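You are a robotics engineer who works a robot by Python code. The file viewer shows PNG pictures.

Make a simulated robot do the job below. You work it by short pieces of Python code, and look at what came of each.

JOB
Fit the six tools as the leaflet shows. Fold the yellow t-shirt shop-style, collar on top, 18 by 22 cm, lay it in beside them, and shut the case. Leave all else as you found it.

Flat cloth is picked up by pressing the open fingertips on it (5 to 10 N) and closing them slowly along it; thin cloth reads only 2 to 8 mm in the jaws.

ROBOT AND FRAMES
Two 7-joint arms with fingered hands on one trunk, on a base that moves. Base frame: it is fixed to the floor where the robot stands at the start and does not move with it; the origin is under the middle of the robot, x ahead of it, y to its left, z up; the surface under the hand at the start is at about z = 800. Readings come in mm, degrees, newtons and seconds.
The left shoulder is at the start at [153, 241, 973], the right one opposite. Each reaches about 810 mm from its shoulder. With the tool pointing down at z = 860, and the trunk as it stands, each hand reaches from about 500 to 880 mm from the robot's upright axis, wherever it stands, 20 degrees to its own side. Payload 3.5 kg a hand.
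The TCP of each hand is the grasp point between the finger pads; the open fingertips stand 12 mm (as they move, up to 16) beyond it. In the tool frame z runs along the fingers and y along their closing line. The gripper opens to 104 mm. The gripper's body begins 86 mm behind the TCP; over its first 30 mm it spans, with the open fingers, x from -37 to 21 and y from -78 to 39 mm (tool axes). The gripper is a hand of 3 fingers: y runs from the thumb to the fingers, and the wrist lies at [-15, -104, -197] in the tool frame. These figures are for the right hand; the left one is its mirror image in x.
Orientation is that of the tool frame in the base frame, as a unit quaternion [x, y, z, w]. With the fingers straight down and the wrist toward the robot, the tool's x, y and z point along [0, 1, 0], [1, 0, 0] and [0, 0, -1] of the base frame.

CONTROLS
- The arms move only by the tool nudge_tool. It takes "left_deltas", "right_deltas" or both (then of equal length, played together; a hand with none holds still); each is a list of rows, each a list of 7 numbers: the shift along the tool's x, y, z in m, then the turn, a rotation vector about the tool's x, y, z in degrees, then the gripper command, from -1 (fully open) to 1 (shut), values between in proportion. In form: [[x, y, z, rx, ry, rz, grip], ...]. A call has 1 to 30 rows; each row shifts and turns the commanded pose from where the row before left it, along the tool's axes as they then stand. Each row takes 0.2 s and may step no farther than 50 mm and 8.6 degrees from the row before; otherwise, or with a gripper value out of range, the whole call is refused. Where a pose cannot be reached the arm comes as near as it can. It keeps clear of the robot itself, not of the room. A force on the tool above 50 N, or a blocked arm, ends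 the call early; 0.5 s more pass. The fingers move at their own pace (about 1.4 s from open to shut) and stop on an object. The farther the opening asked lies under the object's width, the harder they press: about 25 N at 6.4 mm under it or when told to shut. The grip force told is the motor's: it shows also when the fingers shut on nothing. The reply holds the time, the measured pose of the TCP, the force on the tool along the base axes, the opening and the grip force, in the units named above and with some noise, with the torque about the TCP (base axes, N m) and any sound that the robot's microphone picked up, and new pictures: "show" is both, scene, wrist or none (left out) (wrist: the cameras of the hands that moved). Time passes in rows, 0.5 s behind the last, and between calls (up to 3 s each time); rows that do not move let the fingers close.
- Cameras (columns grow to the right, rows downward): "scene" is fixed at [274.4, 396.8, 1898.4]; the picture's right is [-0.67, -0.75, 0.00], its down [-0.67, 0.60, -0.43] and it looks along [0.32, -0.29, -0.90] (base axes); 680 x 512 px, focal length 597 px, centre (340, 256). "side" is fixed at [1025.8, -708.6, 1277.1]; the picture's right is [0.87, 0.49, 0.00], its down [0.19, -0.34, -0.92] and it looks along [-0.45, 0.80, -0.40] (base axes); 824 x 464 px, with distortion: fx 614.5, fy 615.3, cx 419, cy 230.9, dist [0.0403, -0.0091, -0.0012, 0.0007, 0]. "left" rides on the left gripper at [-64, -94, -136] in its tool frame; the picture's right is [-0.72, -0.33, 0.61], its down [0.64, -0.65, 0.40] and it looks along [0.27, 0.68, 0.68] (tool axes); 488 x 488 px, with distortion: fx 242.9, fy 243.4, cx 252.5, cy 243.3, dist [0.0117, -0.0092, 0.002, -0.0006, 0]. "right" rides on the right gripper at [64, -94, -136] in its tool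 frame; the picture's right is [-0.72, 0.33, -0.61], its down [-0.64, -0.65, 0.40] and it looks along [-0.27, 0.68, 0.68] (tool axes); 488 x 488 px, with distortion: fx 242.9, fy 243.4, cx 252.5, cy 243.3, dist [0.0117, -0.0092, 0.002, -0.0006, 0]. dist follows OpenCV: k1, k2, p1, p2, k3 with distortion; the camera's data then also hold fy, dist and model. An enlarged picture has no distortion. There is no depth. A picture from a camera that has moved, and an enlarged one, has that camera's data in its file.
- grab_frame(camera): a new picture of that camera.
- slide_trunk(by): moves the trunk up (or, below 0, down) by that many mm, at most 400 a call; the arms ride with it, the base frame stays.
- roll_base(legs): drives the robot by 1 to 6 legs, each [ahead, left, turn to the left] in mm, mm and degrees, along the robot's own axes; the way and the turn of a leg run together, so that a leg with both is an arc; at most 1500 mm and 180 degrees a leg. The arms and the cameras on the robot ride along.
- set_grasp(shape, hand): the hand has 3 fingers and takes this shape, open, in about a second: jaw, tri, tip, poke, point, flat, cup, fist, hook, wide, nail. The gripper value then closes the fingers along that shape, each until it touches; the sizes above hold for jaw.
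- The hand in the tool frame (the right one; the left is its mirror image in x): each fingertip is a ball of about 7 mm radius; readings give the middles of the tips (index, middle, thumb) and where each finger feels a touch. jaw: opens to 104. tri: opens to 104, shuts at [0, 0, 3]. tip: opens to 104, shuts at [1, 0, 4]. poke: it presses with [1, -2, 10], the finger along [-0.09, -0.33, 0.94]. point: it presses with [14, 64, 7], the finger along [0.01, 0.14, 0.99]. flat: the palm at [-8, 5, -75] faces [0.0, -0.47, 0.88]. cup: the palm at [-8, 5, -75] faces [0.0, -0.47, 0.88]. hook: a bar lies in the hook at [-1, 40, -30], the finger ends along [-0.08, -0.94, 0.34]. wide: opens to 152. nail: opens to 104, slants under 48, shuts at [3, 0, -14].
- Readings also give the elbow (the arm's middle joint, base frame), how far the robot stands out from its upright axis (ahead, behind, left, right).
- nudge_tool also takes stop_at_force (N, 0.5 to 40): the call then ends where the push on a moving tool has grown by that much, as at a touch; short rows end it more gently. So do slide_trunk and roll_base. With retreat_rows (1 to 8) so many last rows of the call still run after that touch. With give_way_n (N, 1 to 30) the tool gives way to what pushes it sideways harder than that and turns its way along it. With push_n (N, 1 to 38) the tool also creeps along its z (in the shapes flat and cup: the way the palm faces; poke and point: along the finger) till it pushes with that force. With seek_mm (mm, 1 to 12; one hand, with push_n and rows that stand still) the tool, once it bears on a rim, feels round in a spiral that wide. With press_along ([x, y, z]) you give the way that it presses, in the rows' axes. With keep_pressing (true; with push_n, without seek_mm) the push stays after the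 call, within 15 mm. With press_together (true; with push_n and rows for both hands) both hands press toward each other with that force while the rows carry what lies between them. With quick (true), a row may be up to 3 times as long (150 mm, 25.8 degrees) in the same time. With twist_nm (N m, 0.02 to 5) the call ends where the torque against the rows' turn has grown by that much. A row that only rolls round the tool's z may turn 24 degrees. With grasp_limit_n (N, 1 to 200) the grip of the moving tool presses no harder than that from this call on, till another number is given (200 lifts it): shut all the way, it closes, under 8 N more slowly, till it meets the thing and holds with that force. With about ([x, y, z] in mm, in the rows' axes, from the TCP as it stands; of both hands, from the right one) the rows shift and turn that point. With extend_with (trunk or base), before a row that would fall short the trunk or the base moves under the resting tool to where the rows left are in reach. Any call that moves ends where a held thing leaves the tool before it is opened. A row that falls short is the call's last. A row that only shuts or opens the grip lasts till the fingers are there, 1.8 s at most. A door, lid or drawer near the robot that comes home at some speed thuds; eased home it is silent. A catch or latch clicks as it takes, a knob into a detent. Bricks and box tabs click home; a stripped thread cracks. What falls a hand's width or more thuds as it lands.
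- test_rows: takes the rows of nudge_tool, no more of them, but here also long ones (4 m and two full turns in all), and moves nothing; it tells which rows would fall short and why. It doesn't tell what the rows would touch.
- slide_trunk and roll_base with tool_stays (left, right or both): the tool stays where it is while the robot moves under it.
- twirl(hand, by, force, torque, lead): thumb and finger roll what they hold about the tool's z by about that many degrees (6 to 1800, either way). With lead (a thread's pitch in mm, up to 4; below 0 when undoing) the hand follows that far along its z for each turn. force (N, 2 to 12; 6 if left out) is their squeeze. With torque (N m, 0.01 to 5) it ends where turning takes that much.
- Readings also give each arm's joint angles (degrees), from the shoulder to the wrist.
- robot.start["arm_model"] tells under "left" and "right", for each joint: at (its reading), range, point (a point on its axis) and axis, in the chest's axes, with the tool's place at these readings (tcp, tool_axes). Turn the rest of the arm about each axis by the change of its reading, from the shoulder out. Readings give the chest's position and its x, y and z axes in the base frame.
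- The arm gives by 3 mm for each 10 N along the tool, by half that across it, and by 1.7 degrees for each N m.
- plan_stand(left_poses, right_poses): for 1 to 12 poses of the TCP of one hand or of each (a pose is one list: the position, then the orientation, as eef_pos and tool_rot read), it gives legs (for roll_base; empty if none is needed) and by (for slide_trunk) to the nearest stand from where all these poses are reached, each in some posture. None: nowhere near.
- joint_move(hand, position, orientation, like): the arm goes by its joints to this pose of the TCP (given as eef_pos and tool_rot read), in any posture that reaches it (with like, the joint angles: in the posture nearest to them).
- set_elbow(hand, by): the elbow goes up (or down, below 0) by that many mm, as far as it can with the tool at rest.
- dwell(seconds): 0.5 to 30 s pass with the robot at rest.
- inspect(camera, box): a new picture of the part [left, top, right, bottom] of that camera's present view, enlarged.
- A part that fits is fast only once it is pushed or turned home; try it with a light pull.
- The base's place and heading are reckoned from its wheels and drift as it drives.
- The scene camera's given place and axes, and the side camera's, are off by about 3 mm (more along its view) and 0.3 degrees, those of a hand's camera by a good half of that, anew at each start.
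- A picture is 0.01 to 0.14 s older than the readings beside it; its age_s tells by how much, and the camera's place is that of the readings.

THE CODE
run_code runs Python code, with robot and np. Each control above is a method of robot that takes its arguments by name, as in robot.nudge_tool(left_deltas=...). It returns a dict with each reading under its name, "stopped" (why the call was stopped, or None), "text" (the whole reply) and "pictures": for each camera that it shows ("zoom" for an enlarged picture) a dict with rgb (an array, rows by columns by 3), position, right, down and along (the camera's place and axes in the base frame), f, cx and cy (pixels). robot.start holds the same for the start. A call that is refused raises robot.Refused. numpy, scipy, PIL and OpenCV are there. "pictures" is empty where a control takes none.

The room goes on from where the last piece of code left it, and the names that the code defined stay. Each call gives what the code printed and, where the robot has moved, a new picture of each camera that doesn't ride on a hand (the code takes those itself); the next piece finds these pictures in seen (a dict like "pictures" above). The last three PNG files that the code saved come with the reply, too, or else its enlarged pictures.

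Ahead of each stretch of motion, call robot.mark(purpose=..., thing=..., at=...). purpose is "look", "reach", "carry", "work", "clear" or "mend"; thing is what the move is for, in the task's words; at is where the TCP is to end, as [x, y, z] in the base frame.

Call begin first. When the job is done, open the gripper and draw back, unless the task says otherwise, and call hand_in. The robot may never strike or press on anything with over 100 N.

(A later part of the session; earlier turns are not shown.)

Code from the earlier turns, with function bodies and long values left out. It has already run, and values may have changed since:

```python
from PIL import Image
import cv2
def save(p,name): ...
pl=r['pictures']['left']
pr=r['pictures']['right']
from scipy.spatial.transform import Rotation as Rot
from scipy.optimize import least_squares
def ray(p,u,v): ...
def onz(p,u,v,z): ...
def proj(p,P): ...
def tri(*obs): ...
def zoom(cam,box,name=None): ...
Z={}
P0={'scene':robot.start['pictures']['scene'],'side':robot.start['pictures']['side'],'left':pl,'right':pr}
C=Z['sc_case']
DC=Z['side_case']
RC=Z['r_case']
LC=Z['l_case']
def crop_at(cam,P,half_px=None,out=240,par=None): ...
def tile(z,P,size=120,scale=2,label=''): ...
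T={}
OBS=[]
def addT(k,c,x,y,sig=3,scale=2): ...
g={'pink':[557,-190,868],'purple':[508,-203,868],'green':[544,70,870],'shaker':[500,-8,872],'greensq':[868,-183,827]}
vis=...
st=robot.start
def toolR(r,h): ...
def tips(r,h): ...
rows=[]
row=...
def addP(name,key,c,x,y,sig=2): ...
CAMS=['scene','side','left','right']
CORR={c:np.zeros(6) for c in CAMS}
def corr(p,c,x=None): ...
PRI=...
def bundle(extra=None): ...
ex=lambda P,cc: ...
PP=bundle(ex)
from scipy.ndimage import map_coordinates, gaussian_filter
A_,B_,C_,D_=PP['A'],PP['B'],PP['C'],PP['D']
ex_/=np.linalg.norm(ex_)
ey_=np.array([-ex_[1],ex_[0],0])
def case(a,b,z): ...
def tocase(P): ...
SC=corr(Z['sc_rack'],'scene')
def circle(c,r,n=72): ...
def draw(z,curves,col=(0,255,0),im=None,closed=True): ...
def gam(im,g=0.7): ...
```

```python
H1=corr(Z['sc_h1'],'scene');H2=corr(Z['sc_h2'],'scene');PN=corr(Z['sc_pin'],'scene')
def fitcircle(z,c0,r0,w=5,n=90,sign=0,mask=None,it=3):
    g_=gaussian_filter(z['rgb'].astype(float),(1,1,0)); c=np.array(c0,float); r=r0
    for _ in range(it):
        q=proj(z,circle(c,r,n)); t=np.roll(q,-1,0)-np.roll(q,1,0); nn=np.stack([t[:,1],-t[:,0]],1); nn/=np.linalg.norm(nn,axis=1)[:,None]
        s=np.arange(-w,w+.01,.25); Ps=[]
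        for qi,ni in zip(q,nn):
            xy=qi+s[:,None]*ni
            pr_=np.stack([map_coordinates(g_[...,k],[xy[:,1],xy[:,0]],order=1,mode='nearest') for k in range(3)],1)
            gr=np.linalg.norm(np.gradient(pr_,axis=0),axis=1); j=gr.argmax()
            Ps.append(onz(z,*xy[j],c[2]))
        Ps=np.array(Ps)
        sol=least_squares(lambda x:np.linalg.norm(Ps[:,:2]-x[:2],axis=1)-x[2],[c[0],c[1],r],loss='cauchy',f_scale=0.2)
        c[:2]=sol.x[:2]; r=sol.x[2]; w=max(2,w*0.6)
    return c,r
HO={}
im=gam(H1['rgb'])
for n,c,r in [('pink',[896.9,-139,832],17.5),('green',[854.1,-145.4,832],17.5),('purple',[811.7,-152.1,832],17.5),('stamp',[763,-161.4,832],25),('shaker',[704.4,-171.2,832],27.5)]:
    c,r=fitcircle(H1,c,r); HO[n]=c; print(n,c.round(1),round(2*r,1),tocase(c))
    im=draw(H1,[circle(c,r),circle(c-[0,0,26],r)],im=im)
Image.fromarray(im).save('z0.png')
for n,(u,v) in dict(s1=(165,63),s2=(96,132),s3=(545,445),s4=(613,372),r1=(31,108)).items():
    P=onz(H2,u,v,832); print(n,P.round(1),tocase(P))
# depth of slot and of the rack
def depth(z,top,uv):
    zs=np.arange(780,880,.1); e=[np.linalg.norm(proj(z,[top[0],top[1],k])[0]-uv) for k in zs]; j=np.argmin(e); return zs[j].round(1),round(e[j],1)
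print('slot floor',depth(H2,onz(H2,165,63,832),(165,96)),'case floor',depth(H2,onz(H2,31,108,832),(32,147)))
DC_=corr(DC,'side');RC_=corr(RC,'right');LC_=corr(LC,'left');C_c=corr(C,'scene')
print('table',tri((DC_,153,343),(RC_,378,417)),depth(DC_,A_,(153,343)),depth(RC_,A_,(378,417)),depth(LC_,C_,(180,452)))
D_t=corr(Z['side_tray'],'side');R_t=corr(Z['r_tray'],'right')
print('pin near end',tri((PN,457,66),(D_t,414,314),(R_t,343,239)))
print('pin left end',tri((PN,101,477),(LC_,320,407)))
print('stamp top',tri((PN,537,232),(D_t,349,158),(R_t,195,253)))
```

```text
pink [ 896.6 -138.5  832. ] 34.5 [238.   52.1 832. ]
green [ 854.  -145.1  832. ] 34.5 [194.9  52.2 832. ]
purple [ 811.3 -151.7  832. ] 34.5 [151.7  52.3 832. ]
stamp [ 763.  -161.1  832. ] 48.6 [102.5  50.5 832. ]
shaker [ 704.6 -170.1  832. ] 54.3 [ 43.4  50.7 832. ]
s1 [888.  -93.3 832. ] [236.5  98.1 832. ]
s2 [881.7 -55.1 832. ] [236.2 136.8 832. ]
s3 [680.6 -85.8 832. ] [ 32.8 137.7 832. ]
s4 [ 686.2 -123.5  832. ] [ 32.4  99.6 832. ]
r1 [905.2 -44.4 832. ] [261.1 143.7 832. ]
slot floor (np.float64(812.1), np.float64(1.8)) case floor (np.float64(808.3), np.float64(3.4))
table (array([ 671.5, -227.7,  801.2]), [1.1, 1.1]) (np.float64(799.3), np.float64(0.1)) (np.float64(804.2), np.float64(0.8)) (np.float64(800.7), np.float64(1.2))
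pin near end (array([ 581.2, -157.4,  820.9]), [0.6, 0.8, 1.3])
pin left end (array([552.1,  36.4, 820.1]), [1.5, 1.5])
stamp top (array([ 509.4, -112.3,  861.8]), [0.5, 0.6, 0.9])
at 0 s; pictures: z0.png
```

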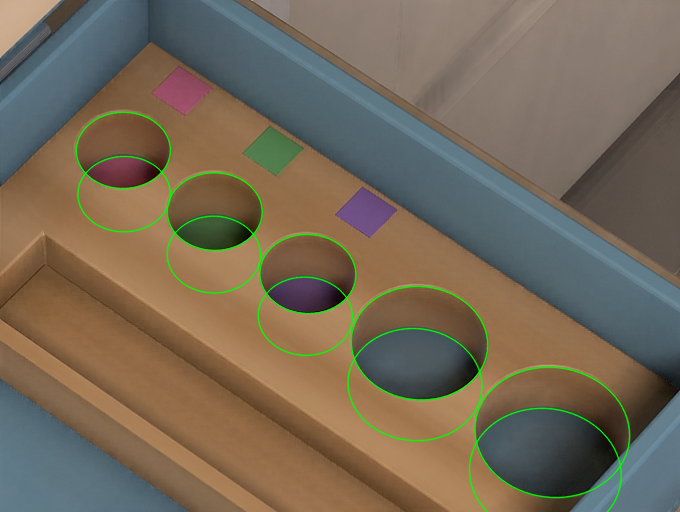

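```python
def ring(c,ax,r,n=48):
    ax=np.array(ax,float);ax/=np.linalg.norm(ax); u=np.cross(ax,[0,0,1.]) if abs(ax[2])<.9 else np.array([1.,0,0]); u/=np.linalg.norm(u); v=np.cross(ax,u)
    t=np.linspace(0,2*np.pi,n,endpoint=False); return np.array(c)+r*(np.cos(t)[:,None]*u+np.sin(t)[:,None]*v)
p1=np.array([581.2,-157.4,820.7]);p2=np.array([552.1,36.4,820.7]); pc=(p1+p2)/2; pa=(p2-p1)/np.linalg.norm(p2-p1)
print(pc,np.linalg.norm(p2-p1),np.degrees(np.arctan2(pa[1],pa[0])))
def model():
    cs=[ring(pc+s*pa,pa,r) for s,r in [(-99,8),(-63,8),(-63,17.5),(63,17.5),(63,8),(99,8)]]
    for k in ['pink','purple','green']:
        c=PP[k]; cs+=[circle([c[0],c[1],z],r) for z,r in [(861.7,16),(848,16),(803,15.5)]]
    c=PP['shaker']; cs+=[circle([c[0],c[1],z],r) for z,r in [(855,25.5),(803,25.5)]]
    c=[509.4,-112.3]; cs+=[circle([c[0],c[1],z],r) for z,r in [(855,14),(845,14),(830,8),(815,22.5),(803,22.5)]]
    return cs
for i,z in enumerate([corr(Z['sc_tray'],'scene'),D_t,R_t]):
    im=draw(z,model(),im=gam(z['rgb'])); Image.fromarray(cv2.resize(im,None,fx=1.5,fy=1.5,interpolation=cv2.INTER_CUBIC)).save(f'z{i}.png')
```

```text
[566.65 -60.5  820.7 ] 195.97257461185737 98.53943956030396
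at 0 s; pictures: z0.png, z1.png, z2.png
```

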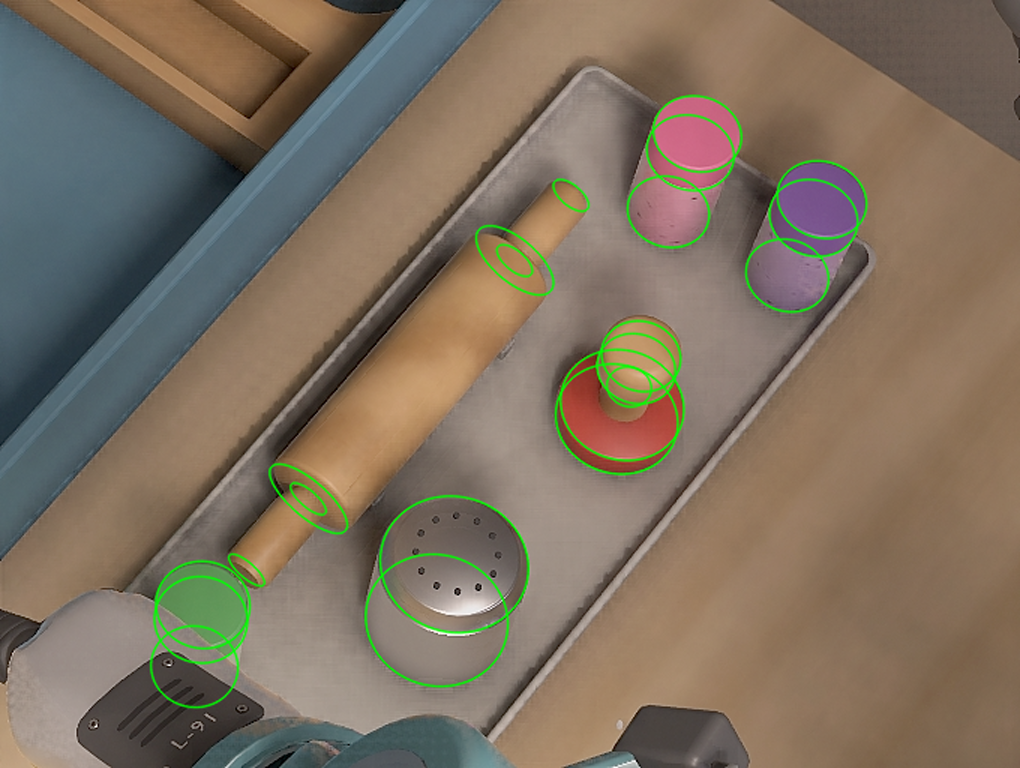

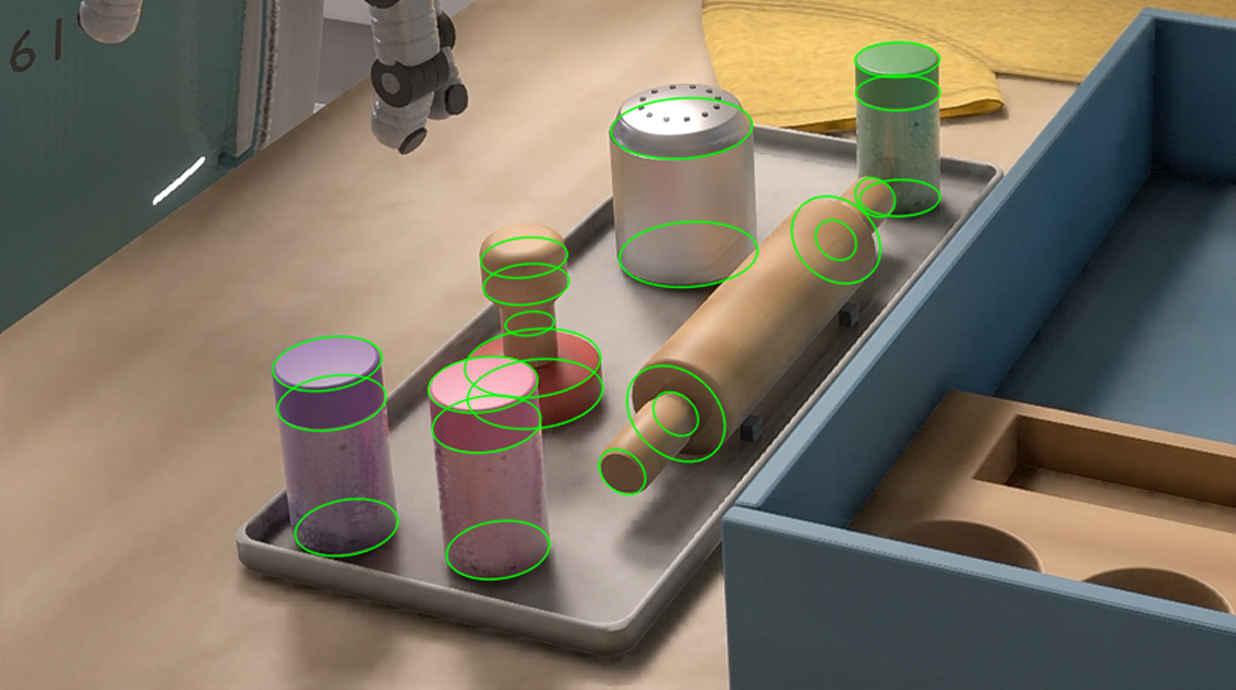

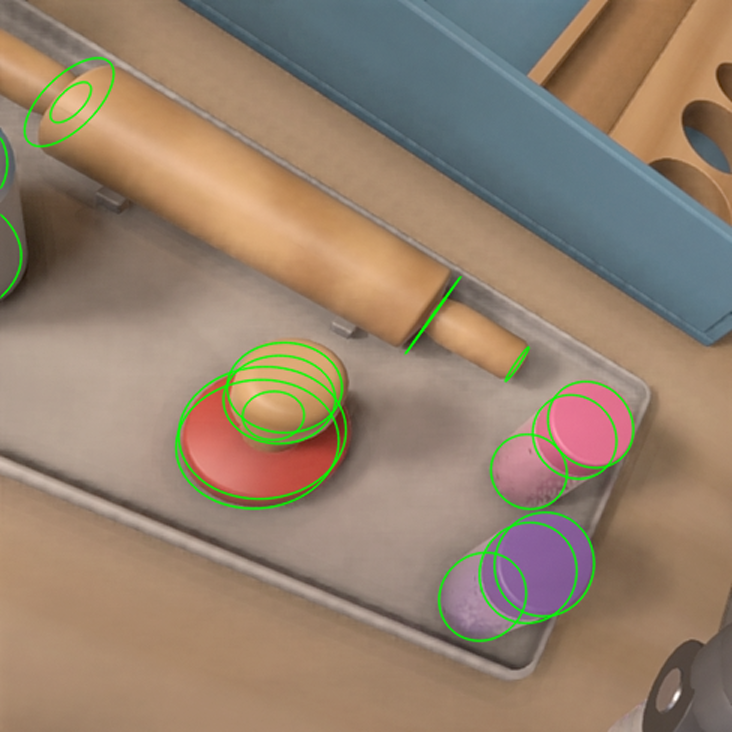

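```python
Z['side_shirt']=zoom('side',[340,140,590,280],'z0.png')
Z['l_shirt']=zoom('left',[150,210,428,488],'z1.png')
Z['sc_shirt']=zoom('scene',[95,272,415,512],'z2.png')
SCN=corr(P0['scene'],'scene');SID=corr(P0['side'],'side');LF=corr(pl,'left');RT=corr(pr,'right')
for n,(u,v) in dict(tab_nr=(583,249),tab_n=(415,485),tab_r=(440,157),tab_l=(17,393),tab_l2=(135,512),hemR=(229,280),hemL=(107,414),pitR=(335,356),slvR1=(339,334),collar=(390,420),shoL=(382,465),leaf1=(248,254),leaf2=(87,416)).items(): print(n,onz(SCN,u,v,800).round(0))
for n,(u,v) in dict(tab_nr=(99,363),tab_nl=(383,165),tab_l=(590,187),tab_far=(690,230),tab_far2=(709,460)).items(): print(n,onz(SID,u,v,800).round(0))
print('lid TL',tri((SID,692,73),(LF,119,60)),'lid TR',tri((SID,711,147),(RT,397,3)))
```

```text
tab_nr [ 339. -329.  800.]
tab_n [247. 246. 800.]
tab_r [ 692. -274.  800.]
tab_l [846. 679. 800.]
tab_l2 [532. 629. 800.]
hemR [766. 252. 800.]
hemL [703. 576. 800.]
pitR [509. 198. 800.]
slvR1 [536. 163. 800.]
collar [355. 202. 800.]
shoL [309. 266. 800.]
leaf1 [787. 189. 800.]
leaf2 [724. 605. 800.]
tab_nr [ 340. -331.  800.]
tab_nl [204. 565. 800.]
tab_l [712. 654. 800.]
tab_far [945. 500. 800.]
tab_far2 [1044. -130.  800.]
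lid TL (array([ 932.2,  186.1, 1139.4]), [0.1, 0.1]) lid TR (array([ 993.1, -172. , 1140. ]), [2.7, 2.7])
at 0 s; pictures: z0.png, z1.png, z2.png
```

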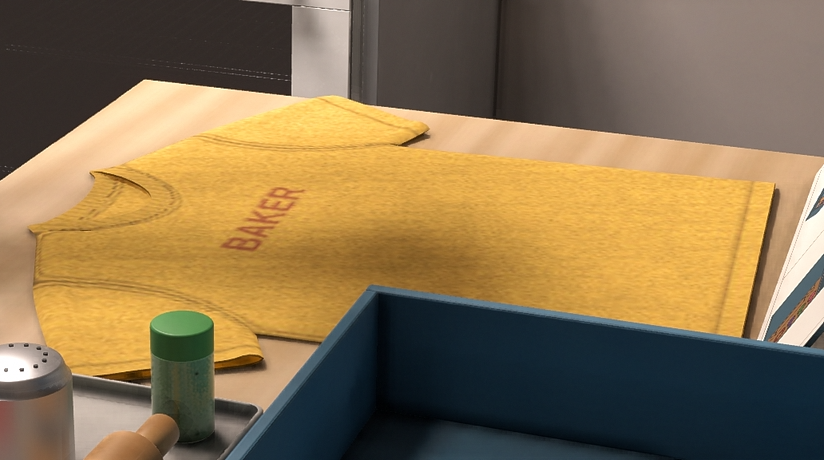

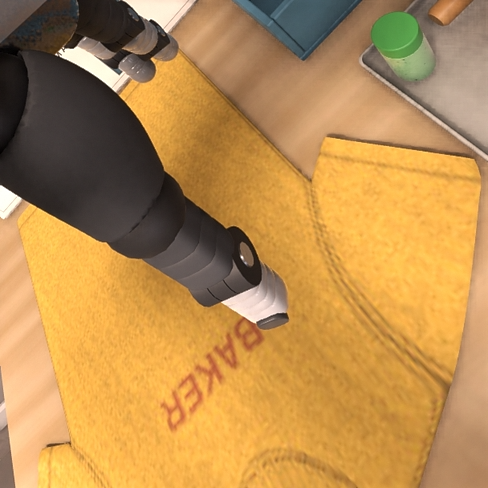

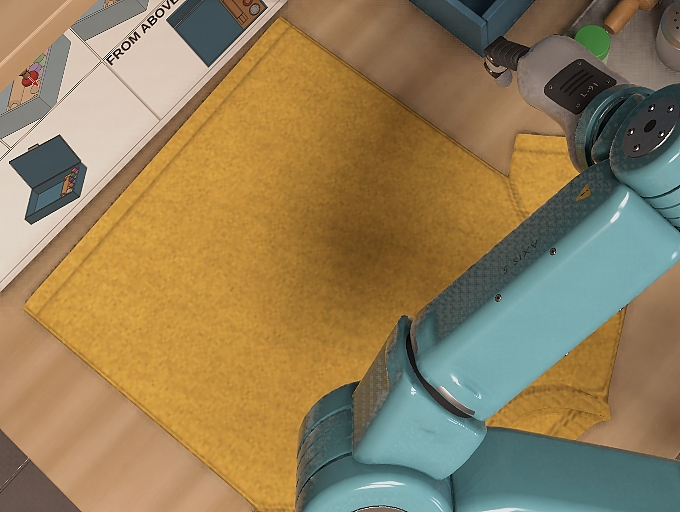

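```python
import time
z=zoom('side',[335,160,472,237],'z0.png'); Z['side_collar']=z
z=zoom('scene',[300,405,413,490],'z1.png'); Z['sc_collar']=z
z=zoom('left',[0,0,160,160],'z2.png')
def Rz(d): return Rot.from_euler('z',d,degrees=True).as_matrix()
R0=np.array([[0,1,0],[1,0,0],[0,0,-1.]])
def down(yaw): return Rz(yaw)@R0
def pose(P,R): return list(map(float,P))+list(map(float,Rot.from_matrix(R).as_quat()))
YAW=8.87
for yaw in [YAW+90,YAW+45,YAW]:
    ps=[pose([896.6,-138.5,855],down(yaw)),pose([896.6,-138.5,930],down(yaw)),pose([508,-204,850],down(yaw)),pose([497,-6,850],down(yaw)),pose([542,71,850],down(yaw)),pose([705,-170,850],down(yaw))]
    r=robot.plan_stand(right_poses=ps); print(yaw,r['text'])
```

```text
98.87 legs: [[375.0, -675.0, 0.0], [0.0, 0.0, 90.0]]
by: 0.0
53.87 legs: [[150.0, -75.0, 0.0], [0.0, 0.0, 60.0]]
by: 300.0
8.87 legs: [[150.0, -75.0, 0.0], [0.0, 0.0, 60.0]]
by: 300.0
at 0 s; pictures: scene, side, z0.png, z1.png, z2.png
```

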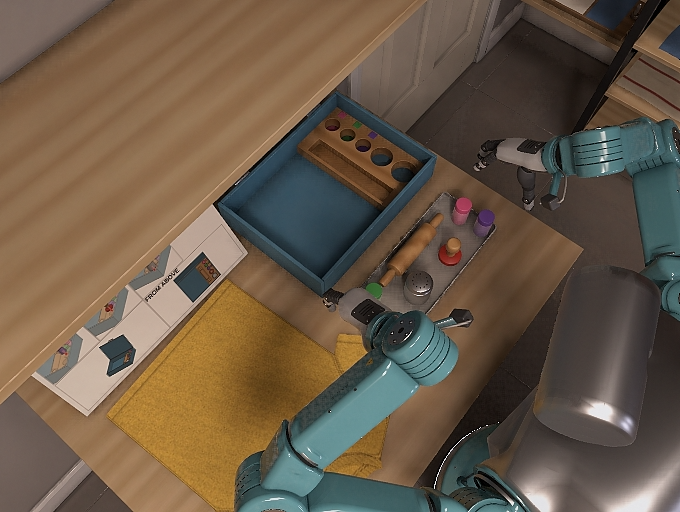

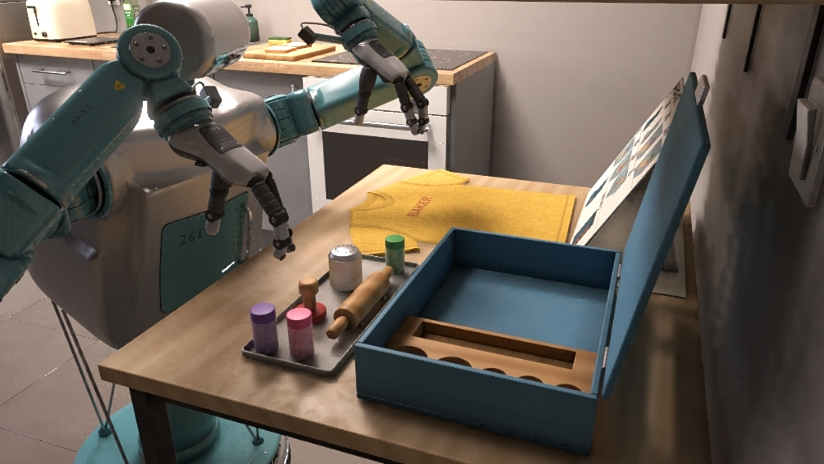

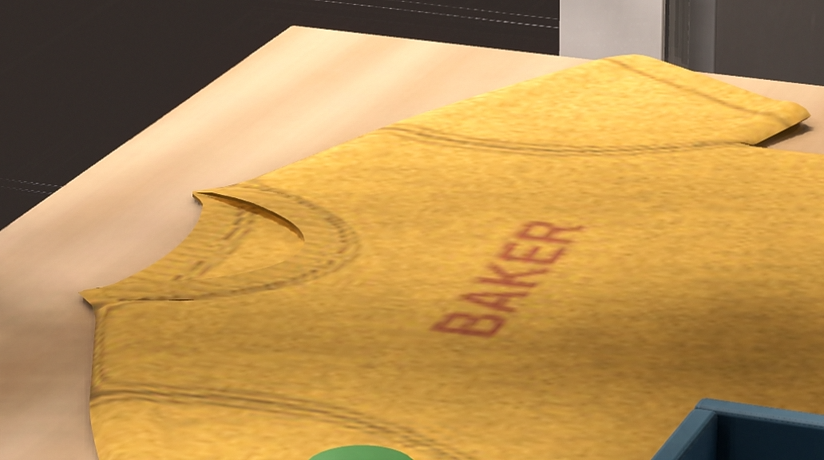

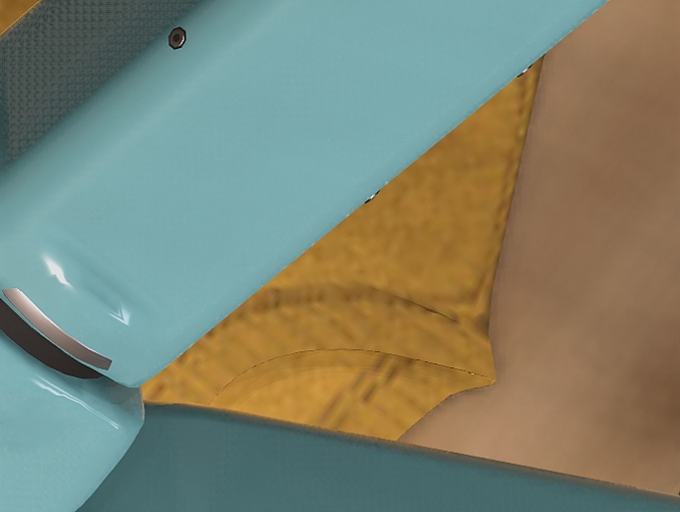

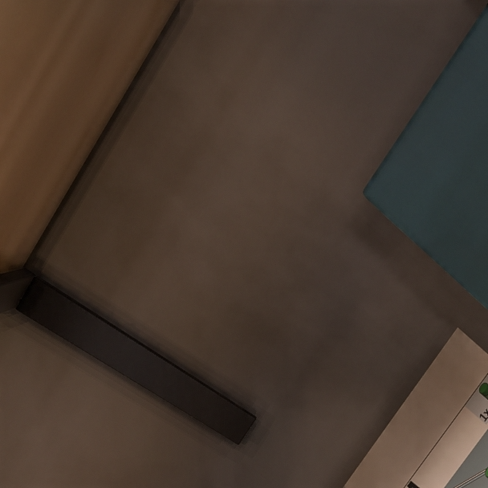

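```python
AM=robot.start['arm_model']
def rod(ax,th):
    K=np.array([[0,-ax[2],ax[1]],[ax[2],0,-ax[0]],[-ax[1],ax[0],0]]); return np.eye(3)+np.sin(th)*K+(1-np.cos(th))*K@K
MOD={}
for h in ['left','right']:
    m=AM[h]; ax=np.array(m['axis']); ax/=np.linalg.norm(ax,axis=1)[:,None]
    U,_,Vt=np.linalg.svd(np.array(m['tool_axes']).T); Rt=U@Vt
    MOD[h]=dict(at=np.array(m['at']),rng=np.array(m['range']),pt=np.array(m['point']),ax=ax,tcp=np.array(m['tcp']),R=Rt)
    print(h,Rt.round(3))
print(np.array(st['chest axes']).T@np.eye(3), np.array(st['chest axes']).T@MOD['right']['R'], np.array(st['chest axes']).T@MOD['right']['R'].T)
```

```text
left [[-0.     0.928  0.372]
 [ 1.     0.     0.   ]
 [ 0.     0.372 -0.928]]
right [[-0.     0.928  0.372]
 [ 1.     0.001 -0.001]
 [-0.001  0.372 -0.928]]
[[ 0.9282  0.      0.3722]
 [ 0.      1.      0.    ]
 [-0.3722  0.      0.9282]] [[-6.65981702e-04  1.00004380e+00 -1.85470277e-04]
 [ 9.99999653e-01  6.65859481e-04 -5.00485036e-04]
 [-5.00383460e-04 -1.85803527e-04 -1.00004390e+00]] [[ 1.38061776e-01  9.28013397e-01 -3.46147599e-01]
 [ 9.28228053e-01  6.65859481e-04  3.72011073e-01]
 [ 3.45461745e-01 -3.72664421e-01 -8.61316139e-01]]
at 0 s; pictures: none, as the robot has not moved
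```

```python
def fk(h,q,full=False):
    m=MOD[h]; R=np.eye(3); t=np.zeros(3); axs=[];pts_=[]
    for i in range(7):
        axs.append(R@m['ax'][i]); pts_.append(R@m['pt'][i]+t)
        Ri=rod(m['ax'][i],np.radians(q[i]-m['at'][i])); ti=m['pt'][i]-Ri@m['pt'][i]
        t=R@ti+t; R=R@Ri
    P=R@m['tcp']+t; Rt=R@m['R']
    return (P,Rt,np.array(axs),np.array(pts_)) if full else (P,Rt)
def rotvec(R):
    return Rot.from_matrix(R).as_rotvec()
def ik(h,P,R,q0,it=60,margin=2,center=0.02):
    m=MOD[h]; q=np.array(q0,float); lo=m['rng'][:,0]+margin; hi=m['rng'][:,1]-margin; q=np.clip(q,lo,hi)
    for k in range(it):
        p,r,axs,ps=fk(h,q,True); e=np.concatenate([(P-p),200*rotvec(R@r.T)])
        if np.linalg.norm(e)<0.3: break
        J=np.vstack([np.cross(axs,p-ps).T,200*axs.T]); act=np.ones(7,bool)
        for _ in range(3):
            Ja=J*act; dq=np.degrees(Ja.T@np.linalg.solve(Ja@Ja.T+100*np.eye(6),e))
            bad=((q+dq<lo)&(q<=lo+1e-6))|((q+dq>hi)&(q>=hi-1e-6))
            if not (bad&act).any(): break
            act&=~bad
        s=np.abs(dq).max(); dq*=min(1,20/max(s,1e-9)); q=np.clip(q+dq,lo,hi)
    p,r,axs,ps=fk(h,q,True); e=np.linalg.norm(np.concatenate([(P-p),200*rotvec(R@r.T)]))
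    return q,e,ps
def chest(bx,by,hd,cx=134.3,cz=981.7,bow=21.85):
    Rc=Rz(hd)@Rot.from_euler('y',bow,degrees=True).as_matrix(); return np.array([bx,by,0])+Rz(hd)@[cx,0,cz],Rc
SEEDS=[[113,48,-47,125,79,-110,66],[60,30,-20,90,60,-60,30],[30,20,0,80,90,-40,0],[80,60,-60,70,0,30,0],[40,30,-30,100,-60,50,120]]
def reach(h,P,R,ch,seeds=SEEDS):
    c,Rc=ch; best=None
    for s in seeds:
        q,e,ps=ik(h,Rc.T@(np.array(P)-c),Rc.T@R,s)
        if best is None or e<best[1]: best=(q,e,ps@Rc.T+c)
        if e<1: break
    return best
ch0=chest(0,0,0)
print(reach('right',st['right_eef_pos'],toolR(st,'right'),ch0))
p,r,axs,ps=fk('right',MOD['right']['at'],True); print(np.linalg.norm(ps[3]-ps[1]),np.linalg.norm(ps[5]-ps[3]), r.T@(ps[5]-p), r.T@axs[6])
t0=time.time()
for cz,cx,bow in [(982,134,21.85),(1130,60,10),(1280,0,0)]:
  for yaw in [0,45,90]:
    print('cz',cz,'yaw',yaw)
    for y in [200,0,-200,-400]:
        print('   y',y,''.join('#' if reach('right',[x,y,855],down(yaw),chest(0,0,0,cx,cz,bow),SEEDS[:3])[1]<1 else '.' for x in range(200,951,50)))
print(time.time()-t0)
```

```text
(array([ 115.34978362,   49.40004367,  -49.49498232,  125.74897127,
         79.91894371, -113.        ,   66.67572107]), np.float64(0.08843323299316096), array([[ 152.86322788, -173.5       ,  974.25644098],
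       [ 152.86322788, -240.5       ,  974.25644098],
       [ 211.63293478, -309.211944  ,  977.83419197],
       [ 364.17951402, -455.3304101 , 1005.9472677 ],
       [ 393.36499543, -389.42744548, 1065.68717839],
       [ 403.89495349, -229.44393915, 1166.31375384],
       [ 437.0116026 , -229.43087091, 1122.33708525]]))
303.0032673091166 279.855998685038 [ -15.12918261 -104.4989169  -197.32649138] [-9.62113291e-07  6.01760368e-01  7.98676693e-01]
cz 982 yaw 0
   y 200 ................
   y 0 #..#########....
   y -200 ......#######...
   y -400 .....########...
cz 982 yaw 45
   y 200 ..########......
   y 0 ....########....
   y -200 .....#######....
   y -400 ###########.....
cz 982 yaw 90
   y 200 ########........
   y 0 ...########.....
   y -200 ....#######.....
   y -400 ##########......
cz 1130 yaw 0
   y 200 ................
   y 0 .##########.....
   y -200 .....#######....
   y -400 ...########.....
cz 1130 yaw 45
   y 200 .#######........
   y 0 ...########.....
   y -200 ....#######.....
   y -400 ##########......
cz 1130 yaw 90
   y 200 #######.........
   y 0 ..#######.......
   y -200 ..#######.......
   y -400 ########........
cz 1280 yaw 0
   y 200 ................
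   y 0 #########.......
   y -200 .#########......
   y -400 #########.......
cz 1280 yaw 45
   y 200 ######..........
   y 0 ########........
   y -200 #########.......
   y -400 ########........
cz 1280 yaw 90
   y 200 #####...........
   y 0 #######.........
   y -200 #######.........
   y -400 ######..........
42.66756820678711
at 0 s; pictures: none, as the robot has not moved
```

```python
c0=np.array(st['chest position']); Rc0=np.array(st['chest axes']).T
def rrect(x0,x1,hw,z,r=60,n=8):
    P=[]
    for cx,cy,a0 in [(x1-r,hw-r,0),(x0+r,hw-r,90),(x0+r,-hw+r,180),(x1-r,-hw+r,270)]:
        for a in np.radians(np.linspace(a0,a0+90,n)): P.append([cx+r*np.cos(a),cy+r*np.sin(a),z])
    return np.array(P)
cs=[rrect(-130,130,175,z)@Rc0.T+c0 for z in [50,-100,-200,-300]]+[circle([0,0,z],240) for z in [250]]
tab=np.array([case(-340,-50,800),case(385,-50,800),case(385,865,800),case(-340,865,800)])
def dens(P,n=20): return np.vstack([np.linspace(P[i],P[(i+1)%len(P)],n) for i in range(len(P))])
for i,z in enumerate([SCN,SID]):
    im=draw(z,cs+[dens(tab)],im=gam(z['rgb'])); Image.fromarray(cv2.resize(im,None,fx=1.5,fy=1.5,interpolation=cv2.INTER_CUBIC)).save(f'z{i}.png')
for uv in [(585,132),(480,68),(415,130),(525,20)]: print(uv,onz(SCN,*uv,0).round(0),tocase(onz(SCN,*uv,0)))
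print([tocase(onz(SCN,*uv,800)) for uv in [(583,249),(415,485),(440,157),(17,393),(135,512),(248,254),(87,416)]])
print([tocase(onz(SID,*uv,800)) for uv in [(383,165),(590,187),(690,230),(709,460)]])
for zz in [1280,1300,1350,1400]: print(zz,[tocase(onz(SCN,*uv,zz)) for uv in [(0,402),(425,0)]])
import importlib.util; print(importlib.util.find_spec('numba'), __import__('shutil').which('gcc'))
```

```text
(585, 132) [  703. -1269.     0.] [ -129.5 -1034.7     0. ]
(480, 68) [ 1196. -1204.    -0.] [  367.5 -1047.     -0. ]
(415, 130) [1151. -781.    0.] [ 389.2 -622.6    0. ]
(525, 20) [ 1249. -1549.    -0.] [  366.8 -1396.2    -0. ]
[array([-342.4,  -49.9,  800. ]), array([-343.8,  532.9,  800. ]), array([ 14.4, -49.7, 800. ]), array([314.7, 867.5, 800. ]), array([ -2.7, 867.2, 800. ]), array([180.1, 392.3, 800. ]), array([183.4, 813.5, 800. ])]
[array([-336.4,  855. ,  800. ]), array([178.8, 864.2, 800. ]), array([385.2, 675. , 800. ]), array([385.3,  37.4, 800. ])]
1280 [array([  53.7,  801.8, 1280. ]), array([  51.6,   61. , 1280. ])]
1300 [array([  42.4,  797.8, 1300. ]), array([  40.4,   81. , 1300. ])]
1350 [array([  14.1,  787.9, 1350. ]), array([  12.3,  131.1, 1350. ])]
1400 [array([ -14.2,  777.9, 1400. ]), array([ -15.9,  181.1, 1400. ])]
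None None
at 0 s; pictures: z0.png, z1.png
```

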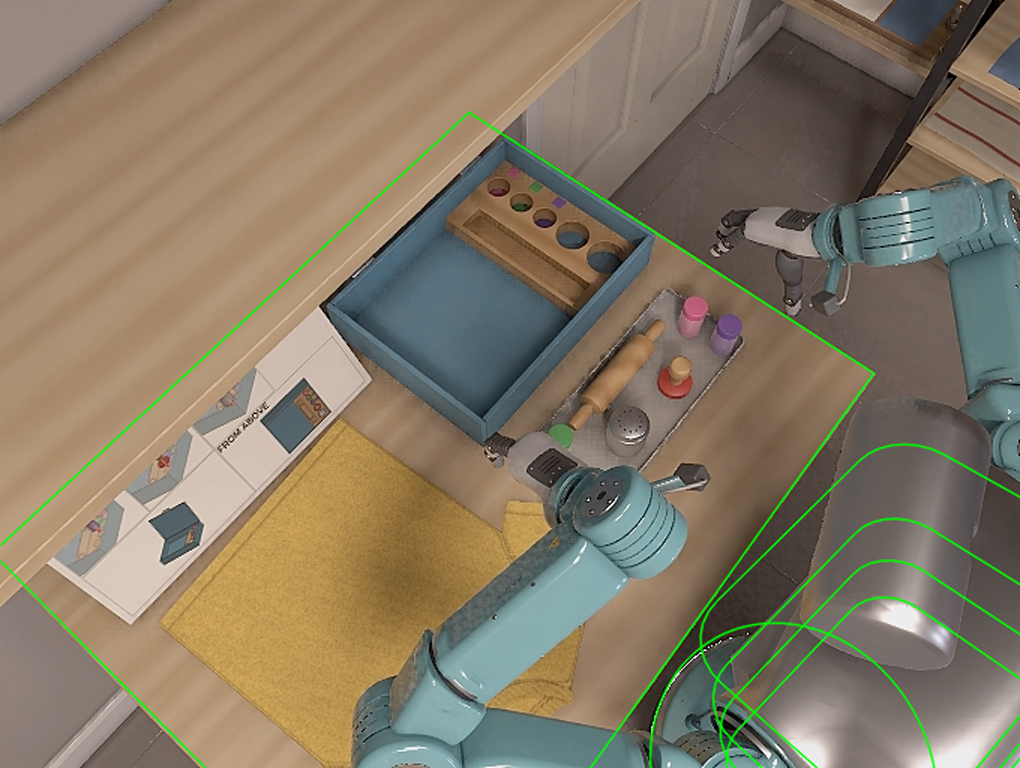

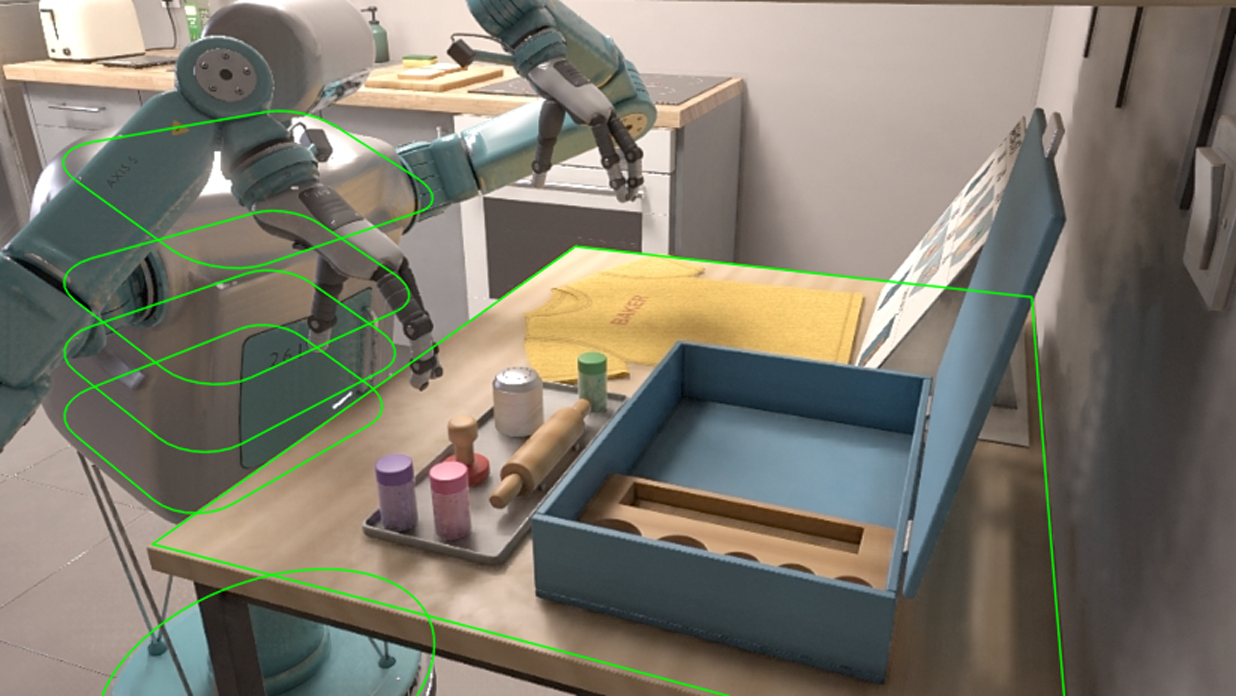

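```python
def onplane(p,u,v,P,n):
    o,d=ray(p,u,v); return o+d*((np.array(P)-o)@n)/(d@n)
zl=corr(z,'left') if False else corr(zoom('left',[0,0,160,160]),'left')
for uv in [(30,265),(180,0),(245,432)]: print(uv,tocase(onplane(zl,*uv,case(390,0,0),ex_)))
for uv in [(480,1),(824,4),(700,3)]:
    for b in [-300,-200,-50]: print(uv,b,tocase(onplane(SID,*uv,case(0,b,0),ey_)))
z=zoom('side',[420,0,824,228],'z0.png')
print('lid',tocase([932.2,186.1,1139.4]),tocase([993.1,-172,1140]))
# batched IK
def brod(ax,th):
    K=np.array([[0,-ax[2],ax[1]],[ax[2],0,-ax[0]],[-ax[1],ax[0],0]]); return np.eye(3)+np.sin(th)[:,None,None]*K+(1-np.cos(th))[:,None,None]*(K@K)
def bfk(h,Q):
    m=MOD[h]; N=len(Q); R=np.tile(np.eye(3),(N,1,1)); t=np.zeros((N,3)); axs=np.zeros((N,7,3)); ps=np.zeros((N,7,3))
    for i in range(7):
        axs[:,i]=R@m['ax'][i]; ps[:,i]=R@m['pt'][i]+t
        Ri=brod(m['ax'][i],np.radians(Q[:,i]-m['at'][i])); ti=m['pt'][i]-Ri@m['pt'][i]
        t=np.einsum('nij,nj->ni',R,ti)+t; R=R@Ri
    return R@m['tcp']+t,R@m['R'],axs,ps
def bik(h,P,R,Q0,it=50,margin=3):
    m=MOD[h]; lo=m['rng'][:,0]+margin; hi=m['rng'][:,1]-margin; lo[3]=max(lo[3],20); Q=np.clip(np.array(Q0,float),lo,hi)
    for k in range(it+1):
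        p,r,axs,ps=bfk(h,Q); e=np.concatenate([P-p,200*Rot.from_matrix(R@r.transpose(0,2,1)).as_rotvec()],1)
        if k==it: break
        J=np.concatenate([np.cross(axs,p[:,None]-ps),200*axs],2).transpose(0,2,1); act=np.ones(Q.shape,bool)
        for _ in range(2):
            Ja=J*act[:,None,:]; dq=np.degrees(np.einsum('nji,nj->ni',Ja,np.linalg.solve(Ja@Ja.transpose(0,2,1)+100*np.eye(6),e[...,None])[...,0]))
            act&=~(((dq<0)&(Q<=lo+1e-6))|((dq>0)&(Q>=hi-1e-6)))
        s=np.abs(dq).max(1,keepdims=True); Q=np.clip(Q+dq*np.minimum(1,20/np.maximum(s,1e-9)),lo,hi)
    return Q,np.linalg.norm(e,axis=1),ps
def breach(h,items,seeds=SEEDS[:2]):
    # items: list of (P,R,(c,Rc))
    P=np.array([ch[1].T@(np.array(p)-ch[0]) for p,r,ch in items]); R=np.array([ch[1].T@r for p,r,ch in items])
    E=np.full(len(P),1e9); Qb=np.zeros((len(P),7)); PS=np.zeros((len(P),7,3))
    for s in seeds:
        idx=np.where(E>1)[0]
        if not len(idx): break
        Q,e,ps=bik(h,P[idx],R[idx],np.tile(s,(len(idx),1))); b=e<E[idx]; E[idx[b]]=e[b]; Qb[idx[b]]=Q[b]; PS[idx[b]]=ps[b]
    PS=np.array([ps@it[2][1].T+it[2][0] for ps,it in zip(PS,items)])
    return Qb,E,PS
def ori(yaw,tx=0,ty=0):
    # yaw relative to the table; ty: lean of the fingers toward tool -x (about the closing line); tx: lean toward tool +y
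    return down(YAW+yaw)@Rot.from_euler('y',-ty,degrees=True).as_matrix()@Rot.from_euler('x',-tx,degrees=True).as_matrix()
print(ori(90,0,25)[:,2],ori(0,20,0)[:,2])
def stand(a,b,hd,**k):
    P=case(a,b,0); return chest(P[0],P[1],YAW+hd,**k)
print(tocase([0,0,0]))
```

```text
(30, 265) [ 390.   526.8 1243.2]
(180, 0) [ 390.   357.3 1244.9]
(245, 432) [ 390.   543.7 1121.1]
(480, 1) -300 [ 213.9 -300.  1261.8]
(480, 1) -200 [ 187. -200. 1256.]
(480, 1) -50 [ 146.7  -50.  1247.4]
(824, 4) -300 [ 321.5 -300.  1261.9]
(824, 4) -200 [ 340.8 -200.  1256.3]
(824, 4) -50 [ 369.9  -50.  1247.8]
(700, 3) -300 [ 287.2 -300.  1262. ]
(700, 3) -200 [ 291.8 -200.  1256.4]
(700, 3) -50 [ 298.7  -50.  1247.9]
lid [ 323.6  367.2 1139.4] [ 328.1    4.  1140. ]
[ 0.41756406  0.06516481 -0.90630779] [ 0.33792983  0.05273714 -0.93969262]
[-626.2  328.3    0. ]
at 0 s; pictures: z0.png
```

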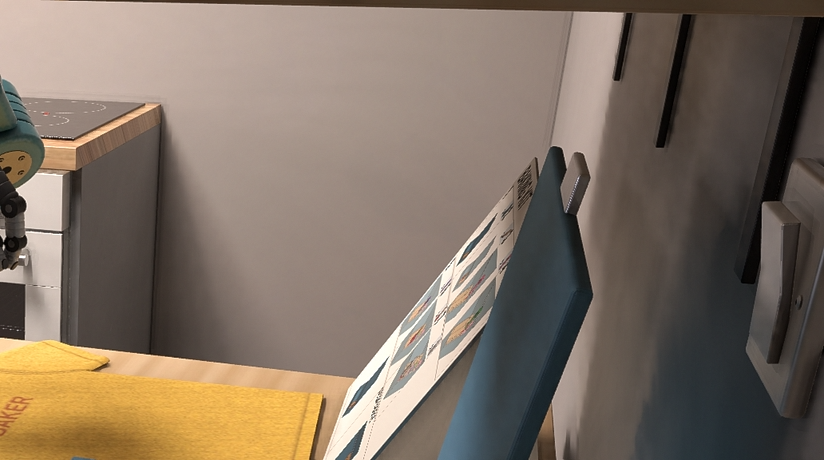

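```python
TOOL={k:PP[k].copy() for k in ['pink','green','purple','shaker']}; TOOL['stamp']=np.array([509.6,-112.5,861.8]); TOOL['pin']=pc.copy()
HO['pin']=case(134.5,118.1,829.5)
def body_ok(a,b,hd,m=25):
    c,Rc=stand(a,b,hd); F=rrect(-80,201,175,0)@Rz(hd).T+[a,b,0]; F=dens(F,4)
    dx=np.maximum(-343-F[:,0],F[:,0]-385); dy=np.maximum(-50-F[:,1],F[:,1]-867)
    d=np.where((dx>0)&(dy>0),np.hypot(dx,dy),np.maximum(dx,dy)).min()
    leg=min(np.hypot(a-la,b-lb) for la,lb in [(-300,-10),(-300,825),(345,-10)])-240-35
    return min(d,leg)
def at(P,z): return np.array([P[0],P[1],z])
res=[]
t0=time.time()
for hd in [0,15,30,45,60,75,90]:
  for b in range(-400,401,50):
    for a in range(-200,-701,-25):
        if body_ok(a,b,hd)>25: 
            if body_ok(a,b,hd)<75: res.append((a,b,hd))
print(len(res))
items=[];meta=[]
for s in res:
    ch=stand(*s)
    for ty in [0,10,20]:
        for z in [857,925]:
            items.append((at(HO['pink'],z),ori(90,0,ty),ch)); meta.append((s,ty))
Q,E,PS=breach('right',items,SEEDS[:1])
ok={}
for m_,e in zip(meta,E): ok[m_]=ok.get(m_,True) and e<1
for ty in [0,10,20]: print(ty,[s for (s,t),v in ok.items() if v and t==ty])
print(time.time()-t0)
```

```text
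295
0 [(-200, -300, 15), (-200, -350, 30), (-225, -350, 30), (-250, -350, 30), (-275, -350, 30), (-300, -350, 30), (-325, -350, 30), (-350, -350, 30), (-200, -350, 45), (-225, -350, 45), (-250, -350, 45), (-275, -350, 45), (-300, -350, 45), (-325, -350, 45), (-350, -350, 45), (-375, -350, 45), (-400, -350, 45), (-425, -300, 45), (-450, -300, 45), (-475, -300, 45), (-500, -250, 45), (-525, -250, 45), (-200, -350, 60), (-225, -350, 60), (-250, -350, 60), (-275, -350, 60), (-300, -350, 60), (-325, -350, 60), (-350, -350, 60), (-375, -350, 60), (-400, -300, 60), (-425, -300, 60), (-450, -300, 60), (-475, -300, 60), (-500, -250, 60), (-525, -250, 60), (-550, -250, 60), (-550, -200, 60), (-575, -200, 60), (-200, -350, 75), (-225, -350, 75), (-250, -350, 75), (-275, -350, 75), (-300, -350, 75), (-325, -350, 75), (-350, -350, 75), (-375, -350, 75), (-400, -300, 75), (-425, -300, 75), (-450, -300, 75), (-475, -300, 75), (-500, -250, 75), (-525, -250, 75), (-550, -250, 75), (-575, -200, 75), (-225, -350, 90), (-250, -350, 90), (-275, -350, 90), (-300, -350, 90), (-325, -350, 90), (-350, -350, 90), (-375, -350, 90), (-400, -300, 90), (-425, -300, 90), (-450, -300, 90), (-475, -300, 90), (-500, -300, 90), (-525, -300, 90), (-525, -250, 90), (-550, -200, 90)]
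10 [(-200, -300, 15), (-200, -350, 30), (-225, -350, 30), (-250, -350, 30), (-275, -350, 30), (-300, -350, 30), (-325, -350, 30), (-350, -350, 30), (-375, -350, 30), (-450, -300, 30), (-200, -350, 45), (-225, -350, 45), (-250, -350, 45), (-275, -350, 45), (-300, -350, 45), (-325, -350, 45), (-350, -350, 45), (-375, -350, 45), (-400, -350, 45), (-425, -300, 45), (-450, -300, 45), (-475, -300, 45), (-500, -250, 45), (-525, -250, 45), (-550, -250, 45), (-550, -200, 45), (-575, -200, 45), (-575, -150, 45), (-600, -150, 45), (-200, -350, 60), (-225, -350, 60), (-250, -350, 60), (-275, -350, 60), (-300, -350, 60), (-325, -350, 60), (-350, -350, 60), (-375, -350, 60), (-400, -300, 60), (-425, -300, 60), (-450, -300, 60), (-475, -300, 60), (-500, -250, 60), (-525, -250, 60), (-550, -250, 60), (-550, -200, 60), (-575, -200, 60), (-600, -200, 60), (-600, -150, 60), (-600, -100, 60), (-625, -100, 60), (-600, -50, 60), (-625, -50, 60), (-600, 0, 60), (-625, 0, 60), (-600, 50, 60), (-600, 100, 60), (-200, -350, 75), (-225, -350, 75), (-250, -350, 75), (-275, -350, 75), (-300, -350, 75), (-325, -350, 75), (-350, -350, 75), (-375, -350, 75), (-400, -300, 75), (-425, -300, 75), (-450, -300, 75), (-475, -300, 75), (-500, -250, 75), (-525, -250, 75), (-550, -250, 75), (-575, -250, 75), (-575, -200, 75), (-600, -200, 75), (-600, -150, 75), (-600, -100, 75), (-600, -50, 75), (-600, 0, 75), (-225, -350, 90), (-250, -350, 90), (-275, -350, 90), (-300, -350, 90), (-325, -350, 90), (-350, -350, 90), (-375, -350, 90), (-400, -300, 90), (-425, -300, 90), (-450, -300, 90), (-475, -300, 90), (-500, -300, 90), (-525, -300, 90), (-525, -250, 90), (-550, -250, 90), (-575, -250, 90), (-550, -200, 90), (-575, -200, 90), (-575, -150, 90)]
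20 [(-200, -300, 15), (-200, -350, 30), (-225, -350, 30), (-250, -350, 30), (-275, -350, 30), (-300, -350, 30), (-325, -350, 30), (-350, -350, 30), (-375, -350, 30), (-400, -350, 30), (-425, -350, 30), (-450, -300, 30), (-475, -300, 30), (-500, -250, 30), (-525, -250, 30), (-550, -200, 30), (-575, -150, 30), (-600, -100, 30), (-625, 0, 30), (-625, 50, 30), (-625, 100, 30), (-625, 150, 30), (-200, -350, 45), (-225, -350, 45), (-250, -350, 45), (-275, -350, 45), (-300, -350, 45), (-325, -350, 45), (-350, -350, 45), (-375, -350, 45), (-400, -350, 45), (-425, -300, 45), (-450, -300, 45), (-475, -300, 45), (-500, -250, 45), (-525, -250, 45), (-550, -250, 45), (-550, -200, 45), (-575, -200, 45), (-575, -150, 45), (-600, -150, 45), (-625, -150, 45), (-625, -100, 45), (-625, -50, 45), (-650, -50, 45), (-625, 0, 45), (-650, 0, 45), (-625, 50, 45), (-650, 50, 45), (-625, 100, 45), (-650, 100, 45), (-625, 150, 45), (-625, 200, 45), (-200, -350, 60), (-225, -350, 60), (-250, -350, 60), (-275, -350, 60), (-300, -350, 60), (-325, -350, 60), (-350, -350, 60), (-375, -350, 60), (-400, -300, 60), (-425, -300, 60), (-450, -300, 60), (-475, -300, 60), (-500, -250, 60), (-525, -250, 60), (-550, -250, 60), (-550, -200, 60), (-575, -200, 60), (-600, -200, 60), (-600, -150, 60), (-625, -150, 60), (-600, -100, 60), (-625, -100, 60), (-600, -50, 60), (-625, -50, 60), (-600, 0, 60), (-625, 0, 60), (-600, 50, 60), (-625, 50, 60), (-600, 100, 60), (-625, 100, 60), (-600, 150, 60), (-200, -350, 75), (-225, -350, 75), (-250, -350, 75), (-275, -350, 75), (-300, -350, 75), (-325, -350, 75), (-350, -350, 75), (-375, -350, 75), (-400, -300, 75), (-425, -300, 75), (-450, -300, 75), (-475, -300, 75), (-500, -250, 75), (-525, -250, 75), (-550, -250, 75), (-575, -250, 75), (-575, -200, 75), (-600, -200, 75),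 (-600, -150, 75), (-625, -150, 75), (-600, -100, 75), (-625, -100, 75), (-600, -50, 75), (-625, -50, 75), (-600, 0, 75), (-625, 0, 75), (-600, 50, 75), (-600, 100, 75), (-250, -350, 90), (-275, -350, 90), (-300, -350, 90), (-325, -350, 90), (-350, -350, 90), (-375, -350, 90), (-400, -300, 90), (-425, -300, 90), (-450, -300, 90), (-475, -300, 90), (-500, -300, 90), (-525, -300, 90), (-525, -250, 90), (-550, -250, 90), (-575, -250, 90), (-550, -200, 90), (-575, -200, 90), (-575, -150, 90), (-600, -150, 90), (-600, -100, 90)]
9.00222396850586
at 0 s; pictures: none, as the robot has not moved
```

```python
yaws=list(range(-30,211,15))
print(yaws)
for s,ty in [((-625,100,45),20),((-625,50,45),20),((-525,-250,60),0),((-450,-300,75),0),((-600,-150,45),12),((-625,150,30),25)]:
    ch=stand(*s); print(s,ty,round(body_ok(*s)))
    for k in ['pin','pink','green','purple','stamp','shaker']:
        t=0 if k=='pin' else ty
        it=[(at(TOOL[k],z),ori(y,0,t),ch) for y in yaws for z in [825 if k=='pin' else 853,925]]+[(at(HO[k],z),ori(y,0,t),ch) for y in yaws for z in [830 if k=='pin' else 857,925]]
        Q,E,PS=breach('right',it,SEEDS[:1]); e=(E.reshape(2,-1,2)<1).all(2)
        print('   %-7s'%k,''.join('#' if x else '.' for x in e[0]),' ',''.join('#' if x else '.' for x in e[1]))
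```

```text
[-30, -15, 0, 15, 30, 45, 60, 75, 90, 105, 120, 135, 150, 165, 180, 195, 210]
(-625, 100, 45) 20 41
   pin     .......##########   ###########......
   pink    .........########   #########........
   green   #################   ###########......
   purple  ...........######   ############.....
   stamp   ...........######   ..###########....
   shaker  ####.......######   ...###########...
(-625, 50, 45) 20 41
   pin     ###...###########   ###########......
   pink    ..........#####..   ##########.......
   green   #################   ###########......
   purple  ............####.   ############.....
   stamp   ...........######   #############....
   shaker  ######....#######   ...###########...
(-525, -250, 60) 0 54
   pin     ################.   ############.....
   pink    ####....#########   ##########.......
   green   ..##########.....   ###########......
   purple  ####......#######   #############....
   stamp   #################   ##############...
   shaker  ###############..   ################.
(-450, -300, 75) 0 51
   pin     #################   ###############..
   pink    .##........######   ############.....
   green   .#############...   ..############...
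   purple  ..#.........#####   ...############..
   stamp   #################   ...#############.
   shaker  #################   ....#############
(-600, -150, 45) 12 52
   pin     ###############..   ##########.......
   pink    #################   .########........
   green   ...##########....   ##########.......
   purple  #####.....#######   ############.....
   stamp   #################   ##############...
   shaker  ################.   ###############..
(-625, 150, 30) 25 43
   pin     ##...############   ##########.......
   pink    .........######..   .########........
   green   #################   ###########......
   purple  ...........#####.   ############.....
   stamp   ##.........######   #############....
   shaker  #####.....#######   ##############...
at 0 s; pictures: none, as the robot has not moved
```

```python
cands=[(a,b,hd) for hd in [35,45,55,65] for a in range(-625,-499,25) for b in range(-300,-99,50) if body_ok(a,b,hd)>35]
print(len(cands)); t0=time.time()
items=[];meta=[]
for s in cands:
    ch=stand(*s); sh=ch[0]+ch[1]@[20,-240,0]
    for ty in [0,10]:
        L=[('pinP',at(TOOL['pin'],825),ori(0),0),('pinkP',at(TOOL['pink'],853),ori(90,0,ty),-1),('pinkPh',at(TOOL['pink'],925),ori(90,0,ty),-1),('purP',at(TOOL['purple'],853),ori(90,0,ty),-1),('purPh',at(TOOL['purple'],925),ori(90,0,ty),-1),('grP',at(TOOL['green'],853),ori(90,0,ty),1),('grPh',at(TOOL['green'],925),ori(90,0,ty),1),('pinkH',at(HO['pink'],857),ori(90,0,ty),1),('pinkHh',at(HO['pink'],925),ori(90,0,ty),1)]
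        for n,P,R,sg in L:
            d=P-sh; d[2]=0; d/=np.linalg.norm(d)
            items.append((P+sg*10*d,R,ch)); meta.append((s,ty,n))
Q,E,PS=breach('right',items,SEEDS[:1])
out={}
for (s,ty,n),e in zip(meta,E):
    out.setdefault((s,ty),[]); 
    if e>1: out[s,ty].append((n,round(e)))
for k,v in sorted(out.items(),key=lambda kv:sum(x[1] for x in kv[1]))[:25]: print(k,round(body_ok(*k[0])),v)
print(time.time()-t0)
```

```text
76
((-525, -250, 45), 10) 54 []
((-500, -250, 45), 0) 37 []
((-500, -250, 45), 10) 37 []
((-550, -300, 55), 10) 108 []
((-525, -300, 55), 10) 92 []
((-500, -300, 55), 0) 77 []
((-500, -300, 55), 10) 77 []
((-550, -250, 45), 10) 72 [('pinkHh', 2)]
((-525, -300, 55), 0) 92 [('pinkHh', 4)]
((-575, -300, 65), 10) 124 [('purP', 6)]
((-525, -250, 45), 0) 54 [('pinkHh', 7)]
((-575, -250, 55), 10) 90 [('purP', 7)]
((-575, -200, 45), 10) 59 [('purP', 5), ('pinkHh', 3)]
((-550, -250, 55), 0) 72 [('purP', 3), ('pinkHh', 5)]
((-550, -300, 65), 0) 108 [('purP', 3), ('pinkHh', 6)]
((-525, -300, 65), 0) 92 [('purP', 10)]
((-550, -200, 45), 0) 39 [('purP', 2), ('pinkHh', 9)]
((-525, -250, 55), 0) 54 [('purP', 11)]
((-550, -200, 45), 10) 39 [('purP', 12)]
((-550, -300, 65), 10) 108 [('purP', 13)]
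((-550, -200, 35), 10) 39 [('grPh', 4), ('pinkHh', 10)]
((-550, -250, 55), 10) 72 [('purP', 14)]
((-500, -300, 65), 0) 77 [('purP', 16)]
((-500, -250, 55), 0) 37 [('purP', 17)]
((-600, -250, 55), 10) 109 [('pinkH', 5), ('pinkHh', 14)]
1.4609122276306152
at 0 s; pictures: none, as the robot has not moved
```

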